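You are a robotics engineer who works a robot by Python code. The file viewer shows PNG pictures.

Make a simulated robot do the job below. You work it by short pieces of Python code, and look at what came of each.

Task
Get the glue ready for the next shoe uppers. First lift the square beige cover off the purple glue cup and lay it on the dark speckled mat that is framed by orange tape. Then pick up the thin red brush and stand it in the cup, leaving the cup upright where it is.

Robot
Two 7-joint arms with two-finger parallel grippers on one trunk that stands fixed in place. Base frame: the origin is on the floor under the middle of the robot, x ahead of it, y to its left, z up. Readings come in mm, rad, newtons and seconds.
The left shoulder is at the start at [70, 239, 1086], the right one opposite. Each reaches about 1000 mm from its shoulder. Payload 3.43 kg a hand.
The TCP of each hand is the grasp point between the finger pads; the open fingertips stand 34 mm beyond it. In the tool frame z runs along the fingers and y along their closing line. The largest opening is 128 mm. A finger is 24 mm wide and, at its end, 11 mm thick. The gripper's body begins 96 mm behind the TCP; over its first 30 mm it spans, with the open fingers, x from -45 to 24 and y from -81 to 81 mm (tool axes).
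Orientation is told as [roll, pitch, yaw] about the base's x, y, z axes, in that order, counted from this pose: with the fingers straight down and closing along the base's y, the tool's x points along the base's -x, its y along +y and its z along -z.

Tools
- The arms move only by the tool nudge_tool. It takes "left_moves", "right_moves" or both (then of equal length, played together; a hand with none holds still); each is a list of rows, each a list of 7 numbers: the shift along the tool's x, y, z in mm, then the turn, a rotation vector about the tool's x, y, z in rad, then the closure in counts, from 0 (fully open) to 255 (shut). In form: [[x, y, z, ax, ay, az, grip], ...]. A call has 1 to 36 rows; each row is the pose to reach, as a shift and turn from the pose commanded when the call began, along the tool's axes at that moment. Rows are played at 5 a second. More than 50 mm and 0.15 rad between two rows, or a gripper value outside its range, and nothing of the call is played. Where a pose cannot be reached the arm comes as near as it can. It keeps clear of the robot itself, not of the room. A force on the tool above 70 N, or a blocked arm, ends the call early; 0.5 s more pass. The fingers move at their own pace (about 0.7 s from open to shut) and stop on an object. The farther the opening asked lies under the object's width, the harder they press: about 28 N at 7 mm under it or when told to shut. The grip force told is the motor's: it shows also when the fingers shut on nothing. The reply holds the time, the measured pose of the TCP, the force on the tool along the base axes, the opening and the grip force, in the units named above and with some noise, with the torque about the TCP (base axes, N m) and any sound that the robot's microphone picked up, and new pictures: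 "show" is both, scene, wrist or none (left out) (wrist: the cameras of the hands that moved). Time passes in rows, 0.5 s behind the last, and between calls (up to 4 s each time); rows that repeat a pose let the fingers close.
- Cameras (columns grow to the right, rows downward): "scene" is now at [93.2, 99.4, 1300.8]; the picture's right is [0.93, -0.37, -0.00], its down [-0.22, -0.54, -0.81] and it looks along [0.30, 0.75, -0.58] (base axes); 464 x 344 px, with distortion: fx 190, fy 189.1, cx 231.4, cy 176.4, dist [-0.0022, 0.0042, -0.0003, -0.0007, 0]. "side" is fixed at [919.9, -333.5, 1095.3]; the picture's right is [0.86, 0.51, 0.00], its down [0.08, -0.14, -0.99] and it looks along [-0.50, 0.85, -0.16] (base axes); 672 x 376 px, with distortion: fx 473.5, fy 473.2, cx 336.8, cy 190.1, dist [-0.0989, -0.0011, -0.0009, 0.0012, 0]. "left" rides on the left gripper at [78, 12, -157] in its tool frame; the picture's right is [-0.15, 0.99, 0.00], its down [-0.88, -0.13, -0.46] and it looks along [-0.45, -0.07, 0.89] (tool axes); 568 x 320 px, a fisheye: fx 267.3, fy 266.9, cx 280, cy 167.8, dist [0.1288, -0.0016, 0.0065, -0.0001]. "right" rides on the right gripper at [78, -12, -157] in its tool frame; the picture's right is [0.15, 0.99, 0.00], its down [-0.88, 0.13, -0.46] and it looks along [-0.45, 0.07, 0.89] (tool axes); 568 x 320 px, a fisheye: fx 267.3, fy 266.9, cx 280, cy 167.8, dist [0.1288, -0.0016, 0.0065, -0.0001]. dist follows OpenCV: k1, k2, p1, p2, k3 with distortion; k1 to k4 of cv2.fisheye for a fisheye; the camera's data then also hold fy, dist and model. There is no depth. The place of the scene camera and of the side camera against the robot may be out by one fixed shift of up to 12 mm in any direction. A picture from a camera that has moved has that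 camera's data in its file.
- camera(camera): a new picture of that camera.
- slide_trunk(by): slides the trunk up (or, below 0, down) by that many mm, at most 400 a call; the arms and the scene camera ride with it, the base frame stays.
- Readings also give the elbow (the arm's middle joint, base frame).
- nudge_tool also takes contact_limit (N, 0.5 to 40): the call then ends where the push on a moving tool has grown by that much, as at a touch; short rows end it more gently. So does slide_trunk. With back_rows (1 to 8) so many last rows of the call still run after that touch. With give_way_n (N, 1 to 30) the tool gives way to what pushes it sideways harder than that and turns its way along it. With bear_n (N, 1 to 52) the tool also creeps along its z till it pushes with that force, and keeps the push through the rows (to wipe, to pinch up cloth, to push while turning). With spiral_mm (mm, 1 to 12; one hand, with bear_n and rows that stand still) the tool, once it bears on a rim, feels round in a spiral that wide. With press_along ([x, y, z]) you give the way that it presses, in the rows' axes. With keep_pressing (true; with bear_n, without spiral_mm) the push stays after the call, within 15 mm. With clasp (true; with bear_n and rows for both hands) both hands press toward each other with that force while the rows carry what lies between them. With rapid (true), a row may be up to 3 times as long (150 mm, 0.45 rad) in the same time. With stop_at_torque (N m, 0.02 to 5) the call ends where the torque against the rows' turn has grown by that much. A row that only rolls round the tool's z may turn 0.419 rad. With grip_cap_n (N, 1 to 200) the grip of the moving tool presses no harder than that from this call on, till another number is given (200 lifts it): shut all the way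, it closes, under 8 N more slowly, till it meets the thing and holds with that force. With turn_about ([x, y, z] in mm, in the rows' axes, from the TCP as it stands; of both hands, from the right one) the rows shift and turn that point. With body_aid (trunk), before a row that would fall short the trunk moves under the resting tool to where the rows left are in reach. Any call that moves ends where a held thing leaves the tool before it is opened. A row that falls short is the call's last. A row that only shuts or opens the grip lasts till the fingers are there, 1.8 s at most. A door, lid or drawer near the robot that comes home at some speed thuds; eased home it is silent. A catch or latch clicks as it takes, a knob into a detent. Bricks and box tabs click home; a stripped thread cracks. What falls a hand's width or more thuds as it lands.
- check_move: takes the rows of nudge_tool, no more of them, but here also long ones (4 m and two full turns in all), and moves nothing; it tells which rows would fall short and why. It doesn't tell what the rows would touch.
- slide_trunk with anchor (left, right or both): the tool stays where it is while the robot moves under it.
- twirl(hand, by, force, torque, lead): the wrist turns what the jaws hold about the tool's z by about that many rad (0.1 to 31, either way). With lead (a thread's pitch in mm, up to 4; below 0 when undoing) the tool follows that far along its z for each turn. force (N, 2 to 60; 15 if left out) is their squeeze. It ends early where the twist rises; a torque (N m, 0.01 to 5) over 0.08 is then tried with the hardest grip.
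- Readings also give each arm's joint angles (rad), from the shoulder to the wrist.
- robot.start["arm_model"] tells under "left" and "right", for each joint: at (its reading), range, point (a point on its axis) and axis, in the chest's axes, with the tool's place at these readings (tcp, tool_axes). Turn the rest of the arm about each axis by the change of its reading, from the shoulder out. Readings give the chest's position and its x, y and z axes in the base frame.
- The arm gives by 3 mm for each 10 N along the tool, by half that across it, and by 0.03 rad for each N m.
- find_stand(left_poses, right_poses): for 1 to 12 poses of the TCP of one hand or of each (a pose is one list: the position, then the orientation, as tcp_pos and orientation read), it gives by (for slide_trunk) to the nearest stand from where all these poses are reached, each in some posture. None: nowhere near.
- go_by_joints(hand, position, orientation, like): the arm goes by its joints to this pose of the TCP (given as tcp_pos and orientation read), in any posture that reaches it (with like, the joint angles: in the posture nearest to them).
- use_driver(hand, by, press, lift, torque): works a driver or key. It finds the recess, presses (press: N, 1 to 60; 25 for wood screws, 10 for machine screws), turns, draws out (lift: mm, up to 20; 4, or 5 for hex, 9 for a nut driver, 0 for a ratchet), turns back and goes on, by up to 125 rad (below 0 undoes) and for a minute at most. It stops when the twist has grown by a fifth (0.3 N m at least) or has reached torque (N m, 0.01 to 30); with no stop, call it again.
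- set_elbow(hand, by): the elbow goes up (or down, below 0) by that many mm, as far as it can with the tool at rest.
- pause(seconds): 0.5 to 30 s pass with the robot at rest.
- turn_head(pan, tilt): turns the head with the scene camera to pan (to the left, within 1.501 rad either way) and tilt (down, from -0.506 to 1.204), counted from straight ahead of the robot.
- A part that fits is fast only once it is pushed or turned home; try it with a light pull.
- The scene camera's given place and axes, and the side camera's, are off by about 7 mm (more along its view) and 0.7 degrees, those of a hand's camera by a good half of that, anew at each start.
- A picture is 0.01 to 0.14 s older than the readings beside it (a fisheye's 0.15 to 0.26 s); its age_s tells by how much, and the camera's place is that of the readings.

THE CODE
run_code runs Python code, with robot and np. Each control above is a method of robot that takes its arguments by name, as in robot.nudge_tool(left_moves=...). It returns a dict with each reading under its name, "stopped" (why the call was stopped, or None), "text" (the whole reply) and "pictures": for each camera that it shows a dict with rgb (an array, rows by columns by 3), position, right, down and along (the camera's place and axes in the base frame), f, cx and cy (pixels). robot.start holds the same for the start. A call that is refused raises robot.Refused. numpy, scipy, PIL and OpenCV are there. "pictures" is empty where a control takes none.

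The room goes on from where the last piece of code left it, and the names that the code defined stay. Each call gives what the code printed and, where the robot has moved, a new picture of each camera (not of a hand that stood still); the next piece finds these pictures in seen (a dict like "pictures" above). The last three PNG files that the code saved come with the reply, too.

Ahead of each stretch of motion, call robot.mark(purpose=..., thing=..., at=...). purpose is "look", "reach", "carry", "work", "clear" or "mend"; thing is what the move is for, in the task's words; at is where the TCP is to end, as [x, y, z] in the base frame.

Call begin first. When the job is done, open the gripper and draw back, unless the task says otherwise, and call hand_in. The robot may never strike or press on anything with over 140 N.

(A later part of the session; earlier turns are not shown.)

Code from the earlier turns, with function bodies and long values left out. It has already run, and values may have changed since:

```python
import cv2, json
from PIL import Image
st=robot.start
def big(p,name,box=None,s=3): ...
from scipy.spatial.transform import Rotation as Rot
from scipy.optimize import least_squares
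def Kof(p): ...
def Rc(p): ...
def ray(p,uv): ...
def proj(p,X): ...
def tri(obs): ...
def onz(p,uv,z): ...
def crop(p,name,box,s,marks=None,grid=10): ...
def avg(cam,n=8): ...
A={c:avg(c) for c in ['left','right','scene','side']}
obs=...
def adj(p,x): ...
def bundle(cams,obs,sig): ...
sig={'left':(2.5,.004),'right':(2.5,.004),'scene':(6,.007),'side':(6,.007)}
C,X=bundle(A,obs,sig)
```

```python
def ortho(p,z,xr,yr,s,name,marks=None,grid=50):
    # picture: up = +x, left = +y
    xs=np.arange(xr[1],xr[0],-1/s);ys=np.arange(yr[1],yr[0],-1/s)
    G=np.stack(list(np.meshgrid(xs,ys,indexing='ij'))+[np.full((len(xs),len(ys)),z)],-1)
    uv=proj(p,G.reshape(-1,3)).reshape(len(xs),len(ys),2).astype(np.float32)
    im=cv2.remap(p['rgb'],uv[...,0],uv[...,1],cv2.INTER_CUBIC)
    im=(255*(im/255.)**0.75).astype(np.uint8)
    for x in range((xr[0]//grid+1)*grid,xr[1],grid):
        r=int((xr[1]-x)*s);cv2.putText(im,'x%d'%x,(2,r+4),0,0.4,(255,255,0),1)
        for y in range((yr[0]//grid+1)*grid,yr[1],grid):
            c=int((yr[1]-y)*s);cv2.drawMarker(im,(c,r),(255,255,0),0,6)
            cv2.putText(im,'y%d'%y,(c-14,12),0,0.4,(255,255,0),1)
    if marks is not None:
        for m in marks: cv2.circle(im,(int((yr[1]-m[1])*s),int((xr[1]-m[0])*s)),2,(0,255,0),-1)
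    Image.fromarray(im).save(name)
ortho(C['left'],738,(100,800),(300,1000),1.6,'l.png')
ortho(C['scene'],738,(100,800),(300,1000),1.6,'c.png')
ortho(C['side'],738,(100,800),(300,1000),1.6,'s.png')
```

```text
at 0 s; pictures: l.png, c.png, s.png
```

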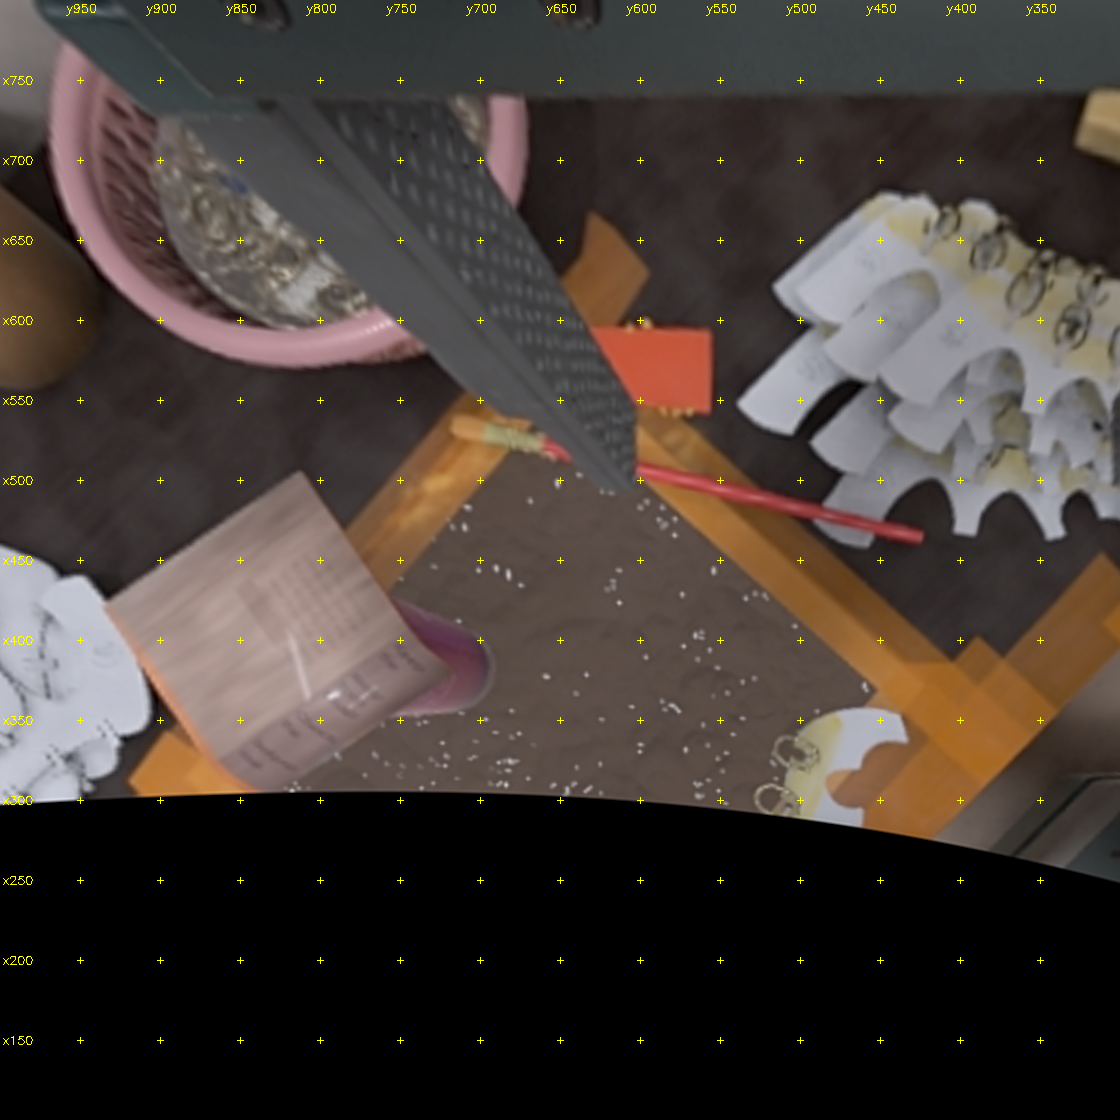

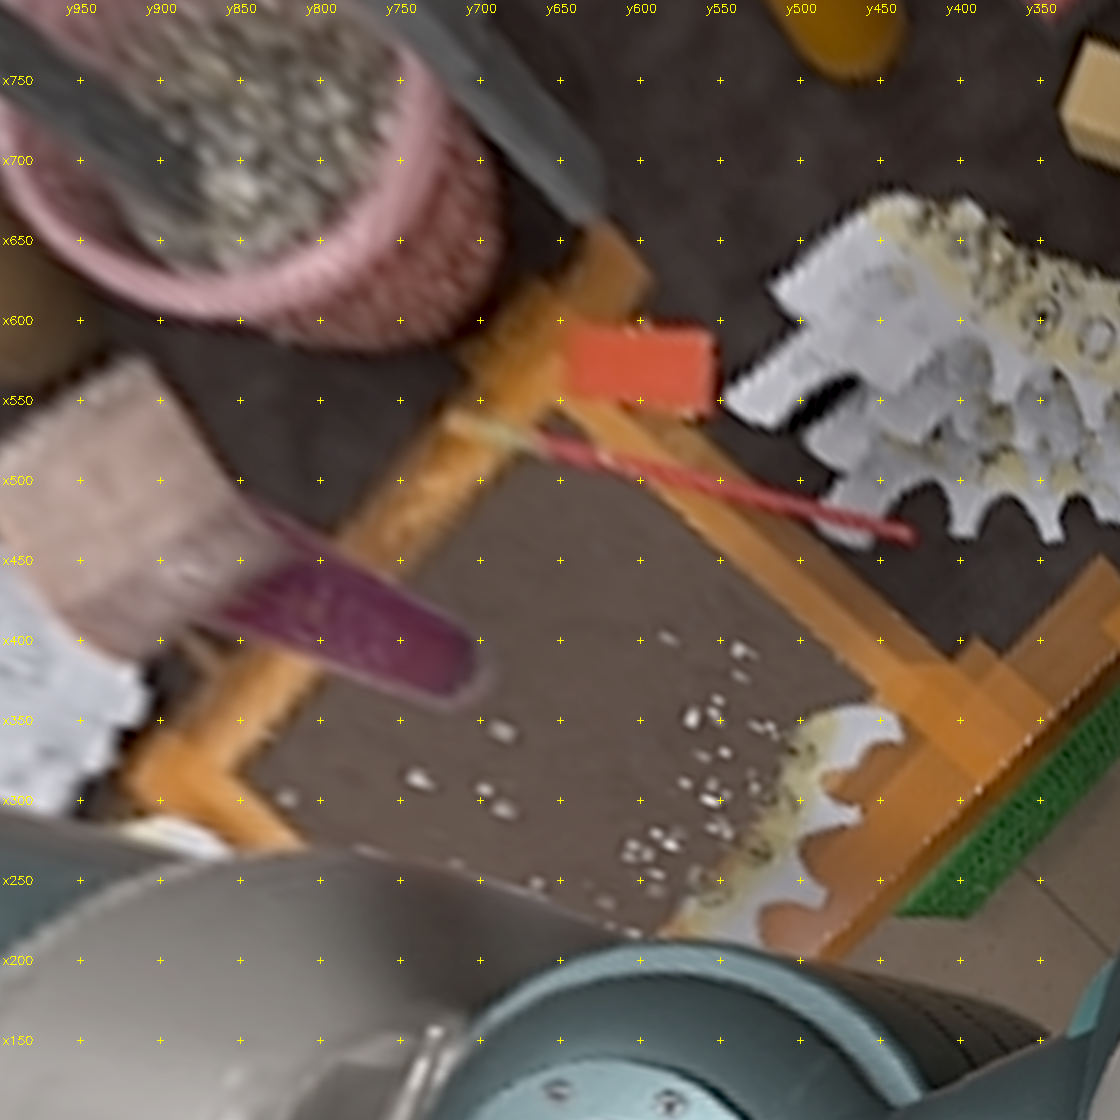

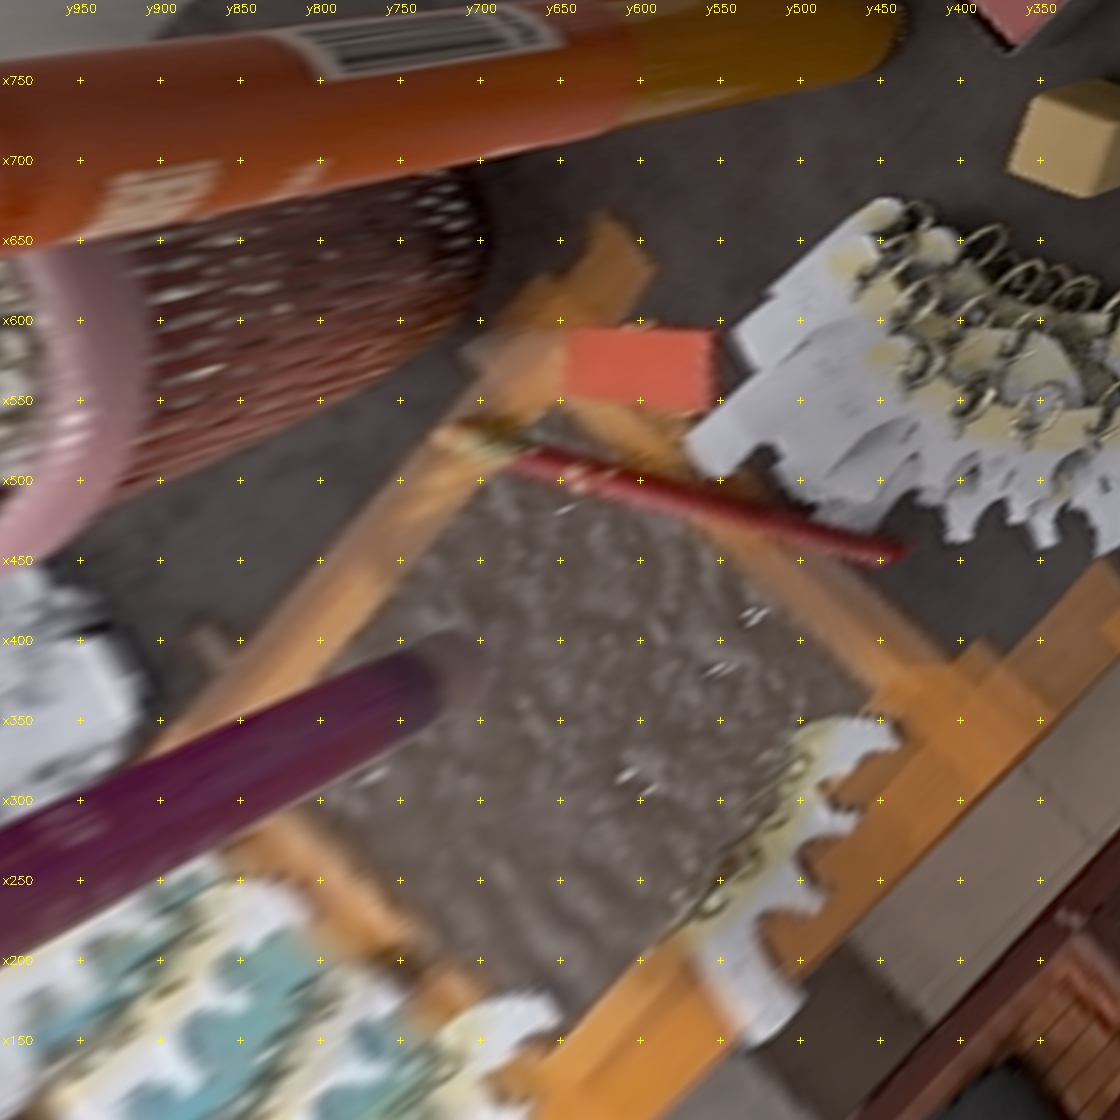

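```python
from scipy.spatial.transform import Slerp
from scipy.interpolate import CubicSpline, PchipInterpolator
R0=np.diag([-1.,1,-1])
def Rof(rpy): return Rot.from_euler('xyz',rpy).as_matrix()@R0
def rpyof(R): return Rot.from_matrix(R@R0.T).as_euler('xyz')
def Ryt(yaw,tilt):  # tilt>0: fingers point toward azimuth yaw (deg)
    return Rof([0,-np.radians(tilt),np.radians(yaw)])
def circ(c,r,n=36): 
    a=np.linspace(0,2*np.pi,n,endpoint=False);return np.c_[c[0]+r*np.cos(a),c[1]+r*np.sin(a),np.full(n,c[2])]
cup=np.array([384.,718])
M=np.r_[circ([*cup,738],27),circ([*cup,881],36),[X['cvA'],X['cvB'],X['cvC']]]
crop(C['left'],'l.png',(390,0,550,130),7,M)
crop(C['side'],'s.png',(335,180,405,260),12,M)
crop(C['scene'],'c.png',(215,140,275,200),14,M)
cmd={'p':np.array(st['left_tcp_pos'],float),'R':Rof(st['left_orientation'])}
def rows_of(poses):
    return [list(map(float,np.r_[cmd['R'].T@(p-cmd['p']),Rot.from_matrix(cmd['R'].T@R).as_rotvec(),g])) for p,R,g in poses]
def az(a): return np.array([np.cos(np.radians(a)),np.sin(np.radians(a)),0])
Z=np.array([0,0,1.])
Rg=Ryt(35,9);print(Rg.round(2))
base=[(np.array([370,706,975.]),Rg,0),(np.array([378,711,908.]),Rg,0),(np.array([378,711,950.]),Rg,0),(np.array([378,588,930.]),Ryt(60,0),0),(np.array([378,588,773.]),Ryt(60,0),0),(np.array([378,588,850.]),Ryt(60,0),0),
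 (np.array([478,495,820.]),Ryt(76,30),0),(np.array([482,510,773.]),Ryt(76,30),0),(np.array([482,510,900.]),Ryt(76,30),0)]
for yaw in [76,100,120,145]:
    lean=13;R=Ryt(yaw,30-90+lean);d=np.sin(np.radians(lean))*az(yaw)-np.cos(np.radians(lean))*Z
    tip=np.r_[cup,750]+12*az(yaw); g=tip-200*d-30*R[:,2]
    r=robot.check_move(left_moves=rows_of(base+[(g-160*d,R,0),(g,R,0)]))
    print(yaw,g.round(),r['text'])
```

```text
[[-0.81 -0.57  0.13]
 [-0.57  0.82  0.09]
 [-0.16  0.   -0.99]]
76 [381. 707. 965.] left hand would fall short: row 10, 11 (row 10: joint 3, 6 at its end (1 is at the shoulder); short by 92.0 mm and 0.454 rad; another posture of the arm reaches the last pose; with body_aid the robot looks for a place from which the rows are in reach)
100 [386. 707. 965.] left hand would fall short: row 10, 11 (row 10: joint 1, 6 at its end (1 is at the shoulder); short by 53.0 mm and 0.262 rad; another posture of the arm reaches the last pose; with body_aid the robot looks for a place from which the rows are in reach)
120 [390. 708. 965.] every row is in reach
145 [393. 712. 965.] every row is in reach
at 0 s; pictures: scene, side, l.png, s.png, c.png
```

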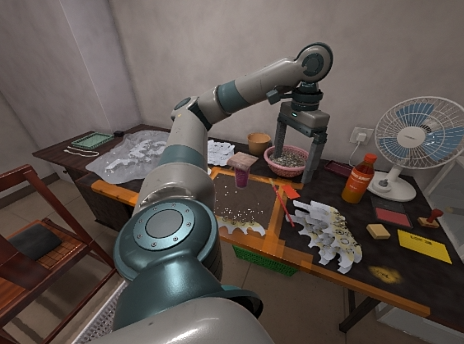

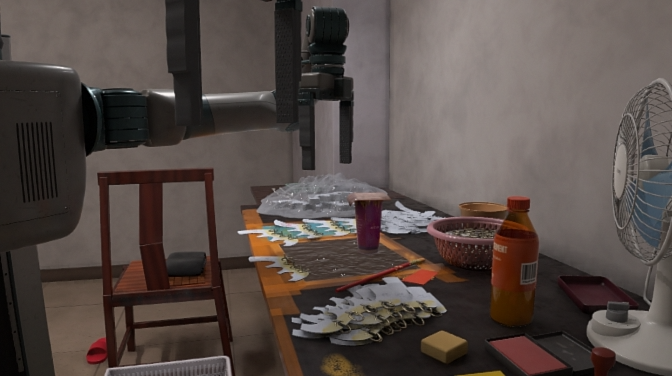

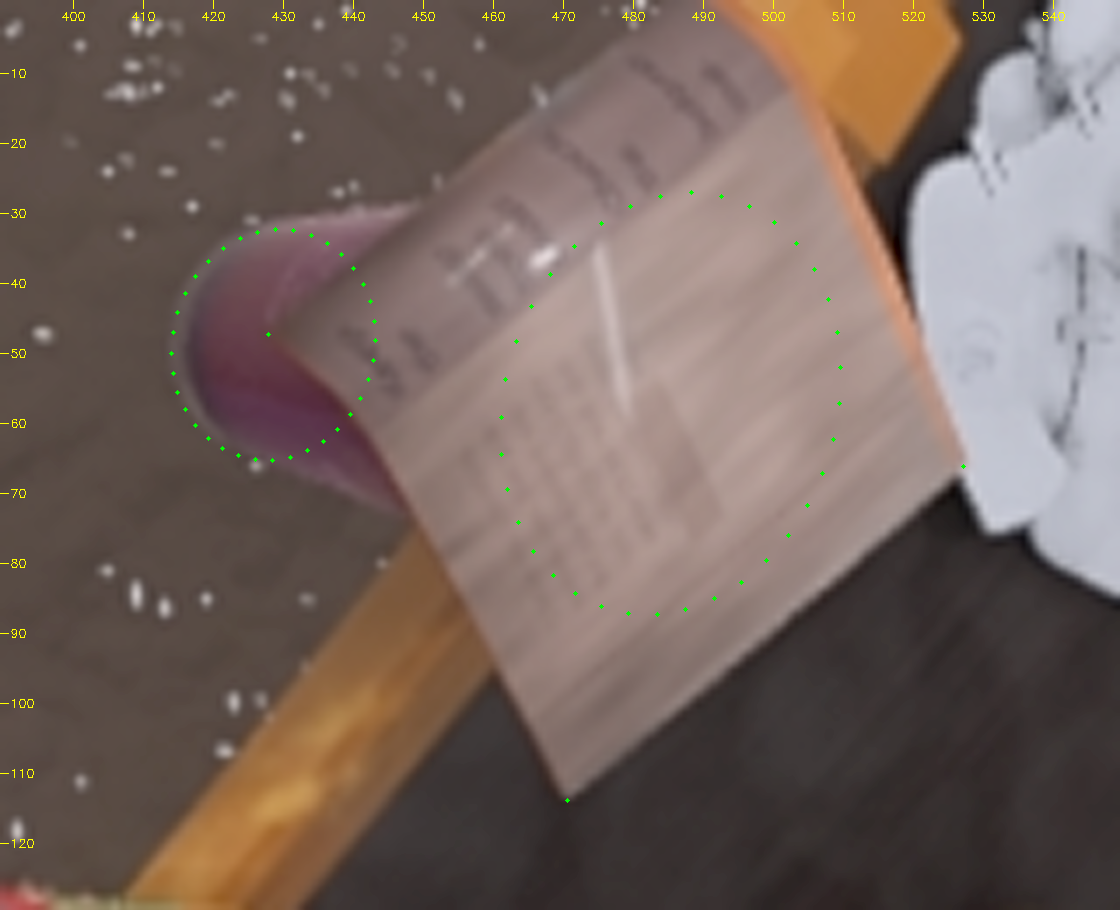

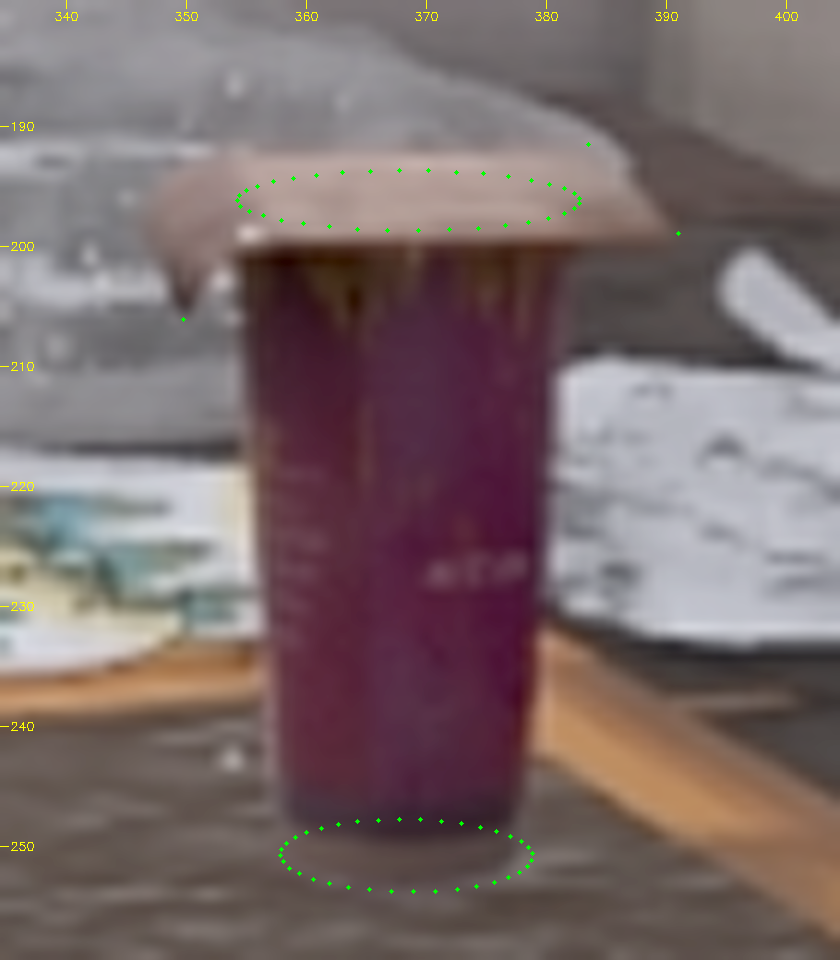

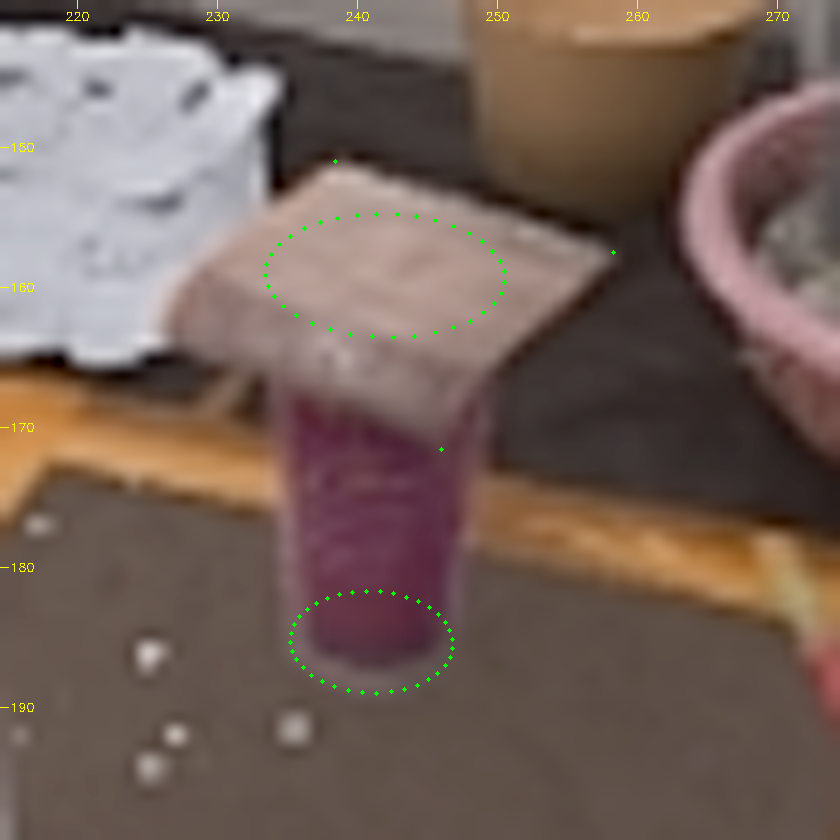

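```python
cmd['g']=0
def path(wps,v=32,w=0.10,nmin=3,hold=0):
    # smooth path through waypoints (p,R,g); v mm/row, w rad/row at peak
    ps=np.array([cmd['p']]+[x[0] for x in wps]);Rs=[cmd['R']]+[x[1] for x in wps];gs=[cmd['g']]+[x[2] for x in wps]
    rv=np.array([Rot.from_matrix(Rs[0].T@R).as_rotvec() for R in Rs])
    seg=[max(np.linalg.norm(ps[i+1]-ps[i])/v,Rot.from_matrix(Rs[i].T@Rs[i+1]).magnitude()/w,1e-3) for i in range(len(wps))]
    t=np.r_[0,np.cumsum(seg)]
    fp=PchipInterpolator(t,ps);fr=PchipInterpolator(t,rv)
    tt=np.linspace(0,t[-1],400);PP=fp(tt);RR=Rot.from_rotvec(fr(tt))
    ds=np.maximum(np.linalg.norm(np.diff(PP,axis=0),axis=1)/v,(RR[:-1].inv()*RR[1:]).magnitude()/w)+1e-9
    S=np.r_[0,np.cumsum(ds)]
    n=max(nmin,int(np.ceil(S[-1]+2)))
    k=np.arange(n)+.5; sp=np.minimum(1,np.minimum(k,n-k)/2.); u=np.cumsum(sp)/sp.sum()*S[-1]
    ti=np.interp(u,S,tt)
    out=[(fp(x),Rs[0]@Rot.from_rotvec(fr(x)).as_matrix(),float(round(np.interp(x,t,gs)))) for x in ti]
    return out+[out[-1]]*hold
def rep(r):
    for k in ['stopped','time_s','left_tcp_pos','left_orientation','left_wrist_force','left_ft_torque','left_grip_width','left_gripper_force','left_joint angles','left_elbow','chest position']: print(k,r.get(k))
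    for k in r:
        if k not in st: print(k,r[k])
def run(poses,**kw):
    r=robot.nudge_tool(left_moves=rows_of(poses),**kw)
    if r['stopped'] is None: cmd['p'],cmd['R'],cmd['g']=np.array(poses[-1][0]),poses[-1][1],poses[-1][2]
    else: cmd['p'],cmd['R']=np.array(r['left_tcp_pos'],float),Rof(r['left_orientation'])
    rep(r);print('cmd',cmd['p'].round(1),rpyof(cmd['R']).round(3));return r
cvc=np.array([384.5,715.,883.])
Rg=Ryt(35,9)
pre=cvc-(25+60)*Rg[:,2]
pp=path([(pre,Rg,0)])
print(len(pp),robot.check_move(left_moves=rows_of(pp))['text'])
robot.mark(purpose='reach',thing='square beige cover',at=(cvc-25*Rg[:,2]).round().tolist())
r=run(pp)
B={c:avg(c,5) for c in ['left','scene','side']}
crop(B['left'],'l.png',(120,0,460,260),5,M,20)
```

```text
10 every row is in reach
stopped None
time_s 3.3
left_tcp_pos [372.5, 706.3, 969.9]
left_orientation [-0.005, -0.158, 0.613]
left_wrist_force [0.2, 0.3, 0.4]
left_ft_torque [0.02, 0.0, 0.0]
left_grip_width 127.9
left_gripper_force 0.0
left_joint angles [1.511, 1.768, -1.196, 1.799, 1.56, -1.744, 0.635]
left_elbow [18.4, 663.6, 1099.8]
chest position [2.9, 2.8, 1085.6]
left joints allow a turn about the tool's z of [3.491, -2.269]
cmd [373.6 707.4 967. ] [ 0.    -0.157  0.611]
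at 3 s; pictures: scene, left, side, l.png
```

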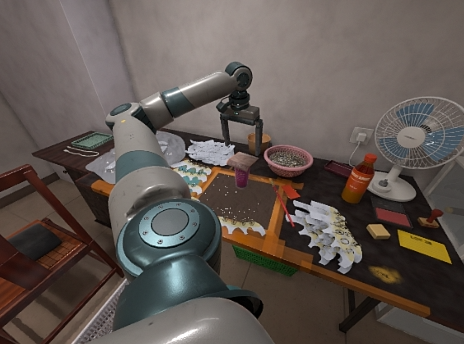

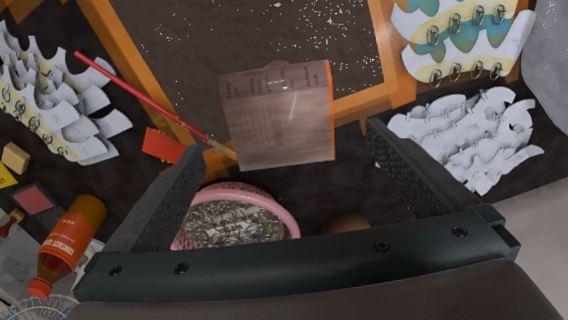

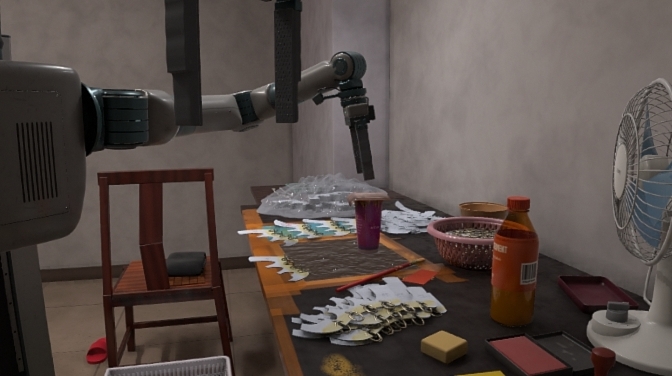

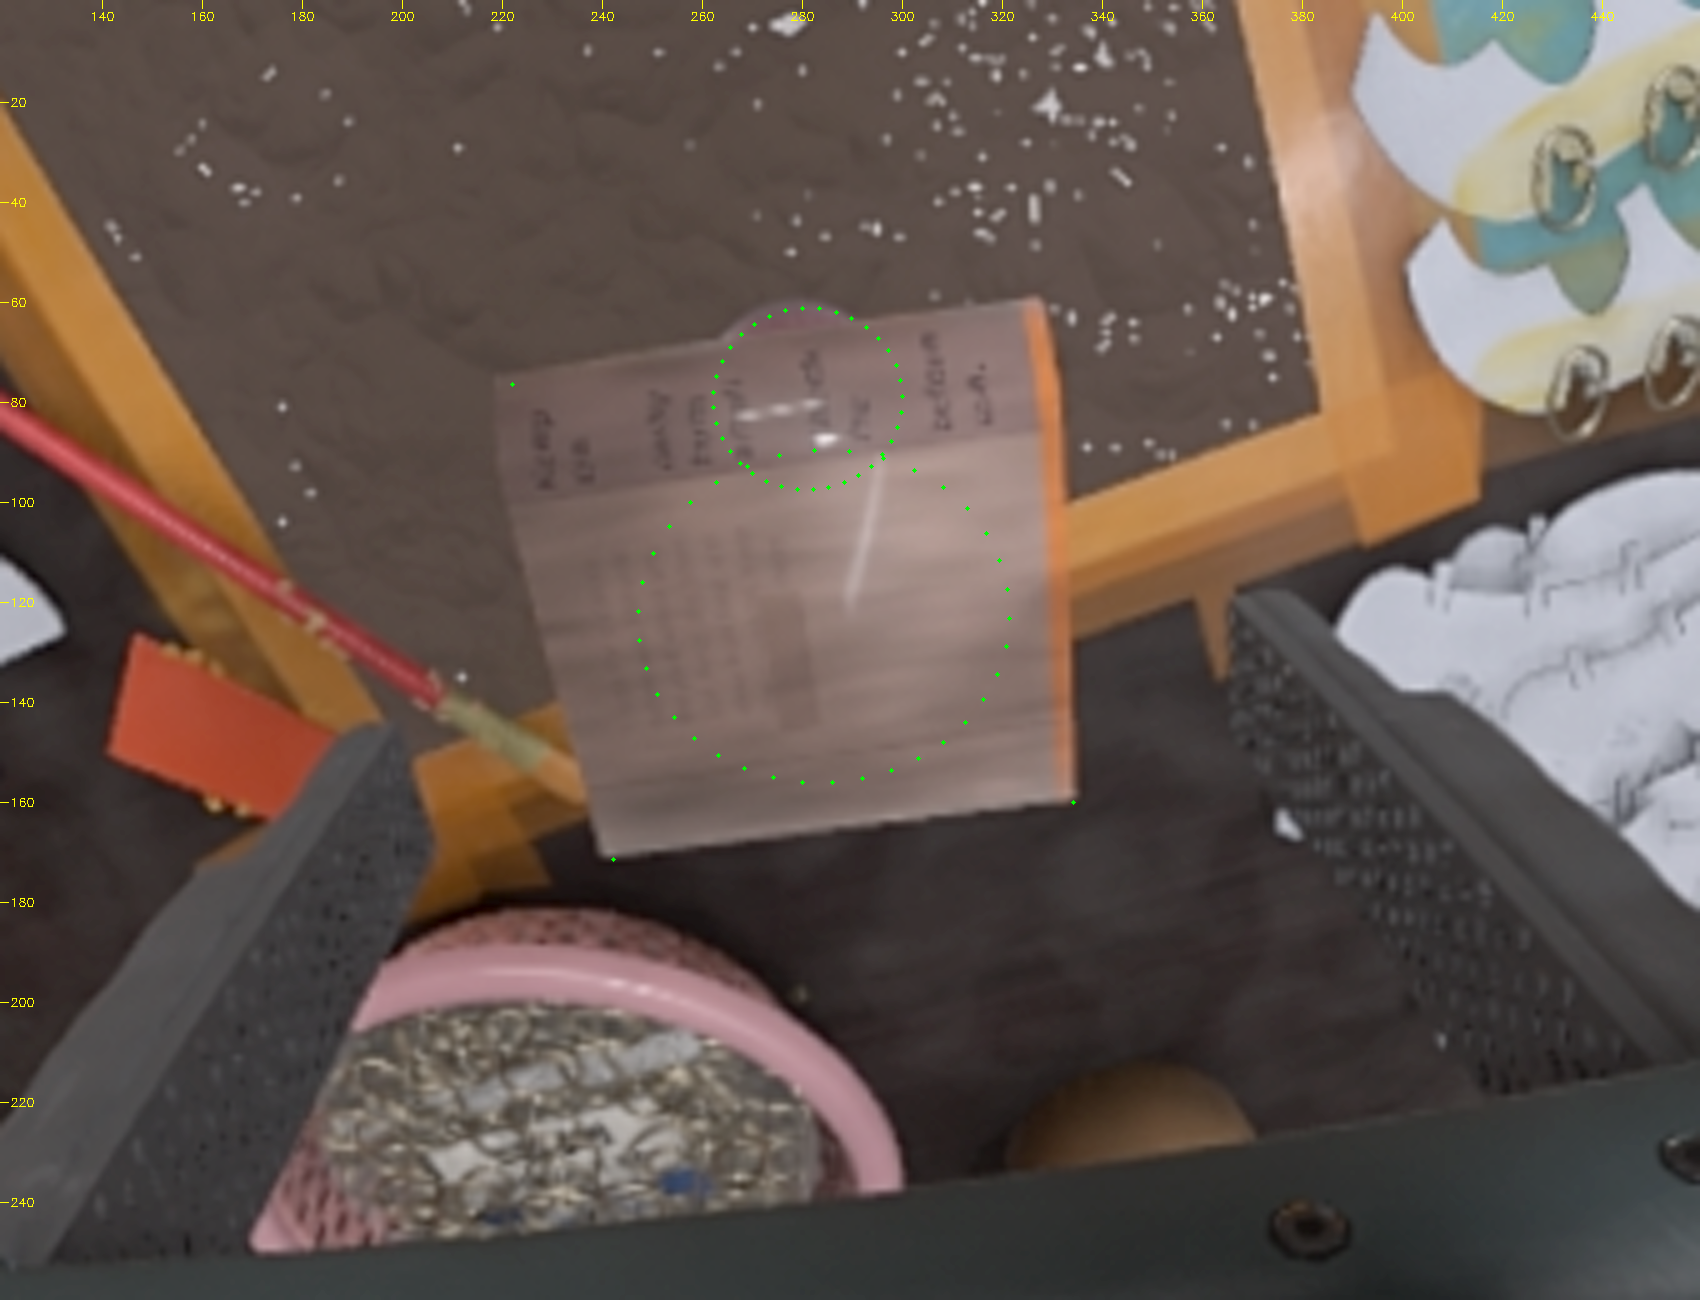

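```python
def adjl(p,x):
    # offset in the camera's own axes
    q=dict(p);R=Rc(p);q['position']=p['position']+R@x[:3];R2=R@Rot.from_rotvec(x[3:]).as_matrix()
    q['right'],q['down'],q['along']=R2.T;return q
def bundle2(cams,obs,verbose=True):
    names=list(cams);pts=list(obs);mounts=['left','right','scene','side']
    mo=lambda c:[i for i,m in enumerate(mounts) if c.startswith(m)][0]
    X0=[tri([(cams[c],uv) for c,uv in obs[n].items()])[0] for n in pts]
    nc=24+6*len(names)
    def mk(x): return {c:adjl(cams[c],x[6*mo(c):6*mo(c)+6]+x[24+6*i:30+6*i]) for i,c in enumerate(names)}
    def res(x):
        r=[];Cc=mk(x)
        for i,m in enumerate(mounts): r+=list(x[6*i:6*i+3]/sig[m][0])+list(x[6*i+3:6*i+6]/sig[m][1])
        for i in range(len(names)): r+=list(x[24+6*i:27+6*i]/.6)+list(x[27+6*i:30+6*i]/.002)
        for n,Xn in zip(pts,x[nc:].reshape(-1,3)):
            for c,uv in obs[n].items(): r+=list((proj(Cc[c],Xn)[0]-uv)/0.5)
        return np.array(r)
    s=least_squares(res,np.r_[np.zeros(nc),np.ravel(X0)],x_scale='jac',loss='soft_l1',f_scale=2)
    Cc=mk(s.x);Xx=dict(zip(pts,s.x[nc:].reshape(-1,3)))
    off={m:s.x[6*i:6*i+6] for i,m in enumerate(mounts)}
    for m in mounts: print(m,off[m][:3].round(1),np.degrees(off[m][3:]).round(2))
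    for n in pts: print(n,Xx[n].round(1),[(proj(Cc[c],Xx[n])[0]-uv).round(1).tolist() for c,uv in obs[n].items()])
    return Cc,Xx,off
cams=dict(A);cams['left2']=B['left']
obs['cvA']['left2']=(239.8,171.2);obs['cvB']['left2']=(334.8,159.3);obs['cvC']['left2']=(218.3,74.6)
obs['card1']['left2']=(146.2,126.2);obs['card2']['left2']=(140.6,150.2);obs['b_fer']['left2']=(208,139.8)
obs['mat3']={'left2':(383.7,82),'scene':(217.7,172.5)}
obs['tp1']={'left2':(415.8,98.8),'left':(527,5)}
obs['tp2']={'left2':(392.3,109),'left':(516.3,23.5)}
C,X,off=bundle2(cams,obs)
L=C['left2']
zc=(X['cvA'][2]+X['cvB'][2])/2
q=[onz(L,uv,zc) for uv in [(239.8,171.2),(334.8,159.3),(221.5,101),(332.3,85.5)]]
print(q,np.linalg.norm(q[0]-q[1]),np.linalg.norm(q[2]-q[3]))
for a,b in [(0,2),(1,3),(1,0),(3,2)]:
    d=q[a]-q[b];print(np.degrees(np.arctan2(d[1],d[0])),np.linalg.norm(d))
rr=robot.camera(camera='left');print(rr['left_tcp_pos'] if 'left_tcp_pos' in rr else rr['text'])
def tips(r,w=None):
    p=np.array(r['left_tcp_pos']);R=Rof(r['left_orientation']);w=r['left_grip_width']/2 if w is None else w
    return np.array([p+R@[a,s*(w+b),34] for a in(-12,12) for s in(-1,1) for b in (0,11)])
crop(L,'l.png',(150,80,430,220),5,tips(r),20)
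crop(adjl(B['side'],off['side']),'s.png',(335,140,405,220),12,np.r_[tips(r),q])
crop(adjl(B['scene'],off['scene']),'c.png',(205,110,285,190),12,np.r_[tips(r),q])
```

```text
left [-3.1  0.3 -0.5] [-0.09  0.24  0.19]
right [1.2 2.  0.9] [-0.13 -0.1   0.05]
scene [ 1.8  7.1 -2.1] [-0.54 -0.12 -0.22]
side [-6.1  2.6  4.8] [ 0.13 -0.3   0.38]
b_end [461.3 422.8 748. ] [[-0.0, -0.2], [0.3, 0.1], [0.1, 0.0], [0.4, 0.5]]
b_tip [533.7 715.6 741.5] [[0.3, 0.5], [-0.1, -0.3], [-0.2, 0.1], [-0.2, 0.2]]
b_fer [519.6 655.6 747.2] [[0.1, 0.3], [-0.5, -0.8], [-0.5, -0.0], [0.4, -0.4], [0.2, 0.3]]
card1 [541.6 553.7 740.8] [[0.1, 0.4], [0.1, 0.4], [-0.4, 0.3], [-0.3, -0.4], [0.0, -0.3]]
card2 [592.7 553.1 741.2] [[-0.2, -0.2], [-0.0, 0.2], [0.1, -0.0], [-0.1, -0.4], [0.0, -0.0]]
card3 [595.1 637.4 743. ] [[0.1, 0.2], [0.0, -0.1], [-0.1, 0.7]]
card4 [553.3 643.3 742. ] [[-0.2, 0.1], [-0.1, -0.1], [-0.2, -0.1]]
mat1 [368.4 449.8 741.9] [[-0.3, -0.3], [0.1, -0.0], [0.1, -0.1], [0.5, 0.1]]
mat2 [548.2 650.9 740.6] [[0.2, 0.0], [0.2, 0.2], [0.0, 0.1]]
cvA [452.7 698.  884.9] [[-0.0, 0.3], [0.0, -0.1], [-0.3, -0.1], [0.1, -0.2]]
cvB [396.  781.4 884.5] [[0.3, -0.4], [1.7, -0.1], [-0.3, 0.1], [-0.4, -0.1]]
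cvC [369.9 641.4 869.8] [[-0.2, -0.2], [-0.5, -0.1], [0.3, -0.0], [0.2, 0.3]]
mat3 [316.7 853.  740.4] [[0.0, -0.0], [0.1, 0.0]]
tp1 [312.1 916.9 740.3] [[0.0, -0.0], [0.0, 0.0]]
tp2 [344.7 891.4 742.9] [[-0.0, 0.1], [-0.0, -0.1]]
[array([453.2, 698.1, 884.7]), array([395.8, 781.7, 884.7]), array([386.3, 653.2, 884.7]), array([329.4, 736. , 884.7])] 101.40867812963543 100.46616345815141
33.867575397169794 80.57059016787699
34.53780969114966 80.60676150299061
124.47360428431476 101.40867812963543
124.49677422492479 100.46616345815141
taken
at 3 s; pictures: l.png, s.png, c.png
```

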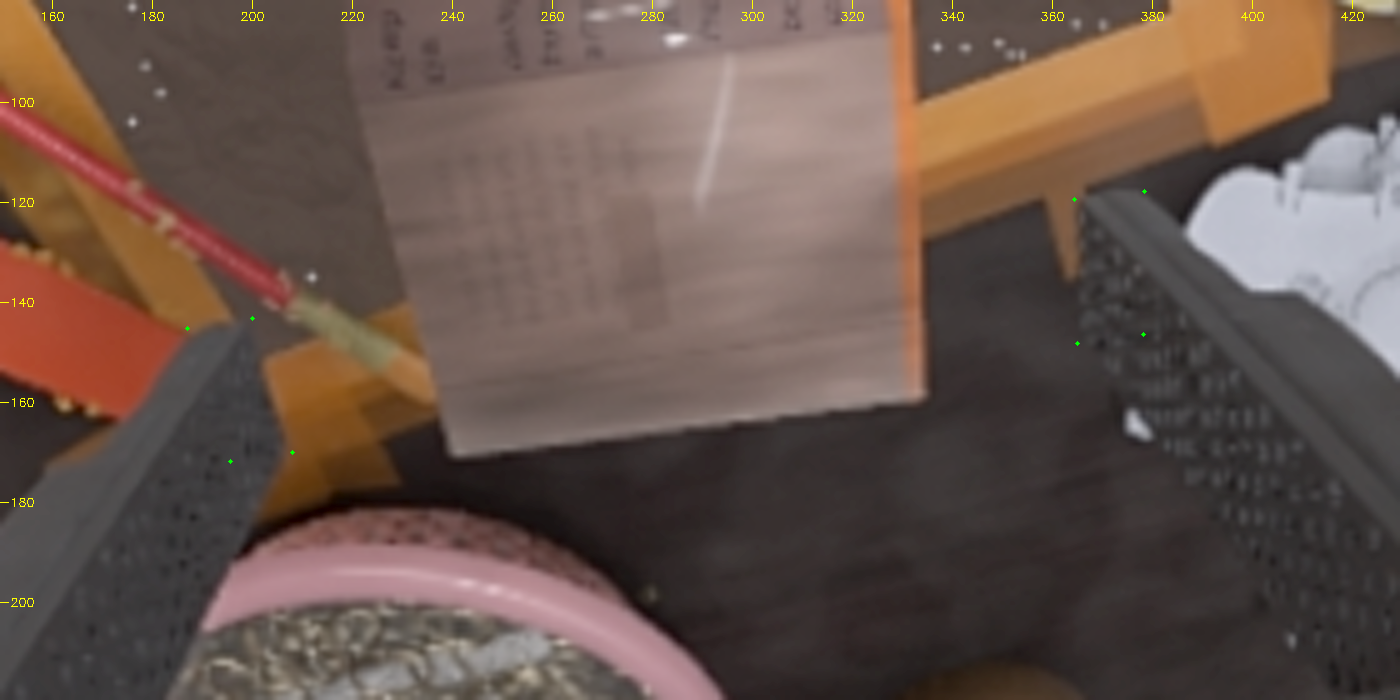

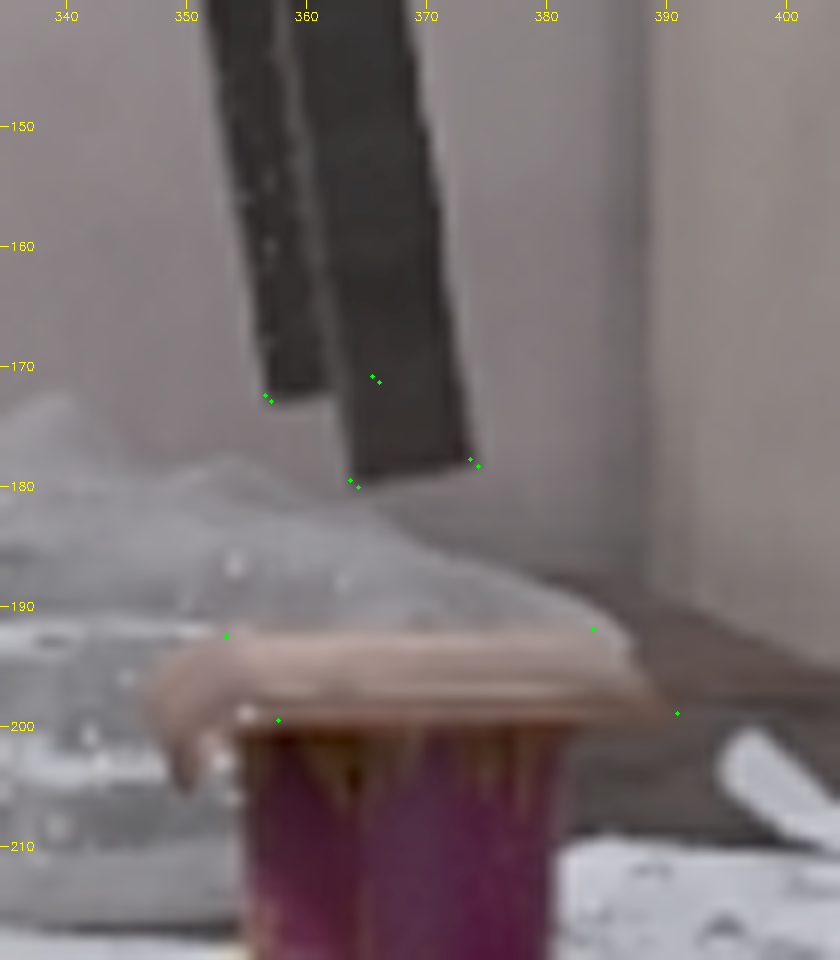

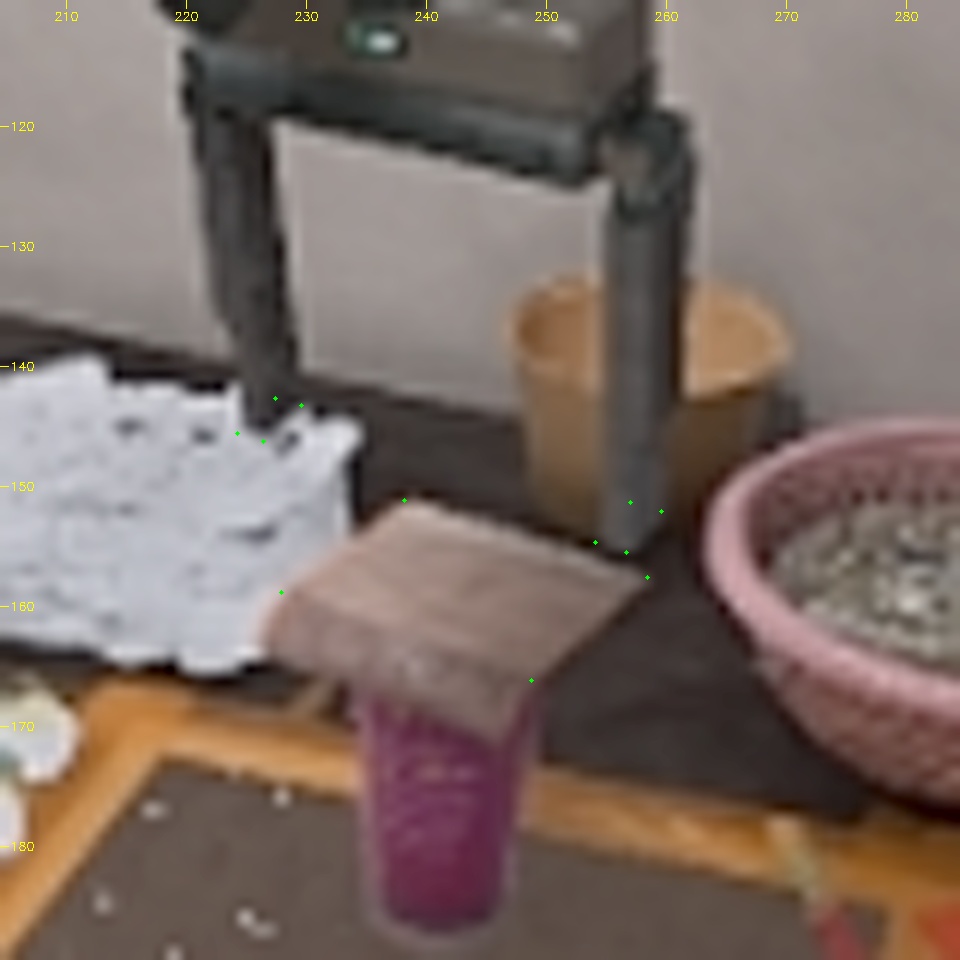

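```python
def cnt(w): return float(round((128-w)/128*255))
cvc=np.array([383.2,711.7,884.7]);Rg=Ryt(34.4,9)
tg=cvc-25.5*Rg[:,2]
err=np.array(r['left_tcp_pos'])-cmd['p'];print(err,tg)
robot.mark(purpose='reach',thing='square beige cover',at=tg.round().tolist())
pp=path([(tg-0.7*err,Rg,cnt(118))],v=16)
r=run(pp,contact_limit=4)
B3={c:adjl(avg(c,4),off[c]) for c in ['left','scene','side']}
crop(B3['left'],'l.png',(150,40,430,230),5,np.r_[tips(r),q],20)
crop(B3['side'],'s.png',(335,160,405,230),12,np.r_[tips(r),q])
crop(B3['scene'],'c.png',(205,120,285,195),12,np.r_[tips(r),q])
```

```text
[-1.10779299 -1.07319455  2.94649105] [379.90855719 709.44630207 909.88605269]
stopped None
time_s 6.5
left_tcp_pos [381.4, 708.7, 910.8]
left_orientation [-0.002, -0.157, 0.604]
left_wrist_force [-0.2, -0.2, 0.0]
left_ft_torque [-0.01, -0.03, -0.01]
left_grip_width 120.1
left_gripper_force 0.1
left_joint angles [1.438, 1.782, -1.304, 1.808, 1.534, -1.566, 0.632]
left_elbow [15.6, 668.0, 1102.4]
chest position [2.9, 2.9, 1085.6]
left joints allow a turn about the tool's z of [3.491, -2.269]
cmd [380.7 710.2 907.8] [ 0.    -0.157  0.6  ]
at 6 s; pictures: scene, left, side, l.png, s.png, c.png
```

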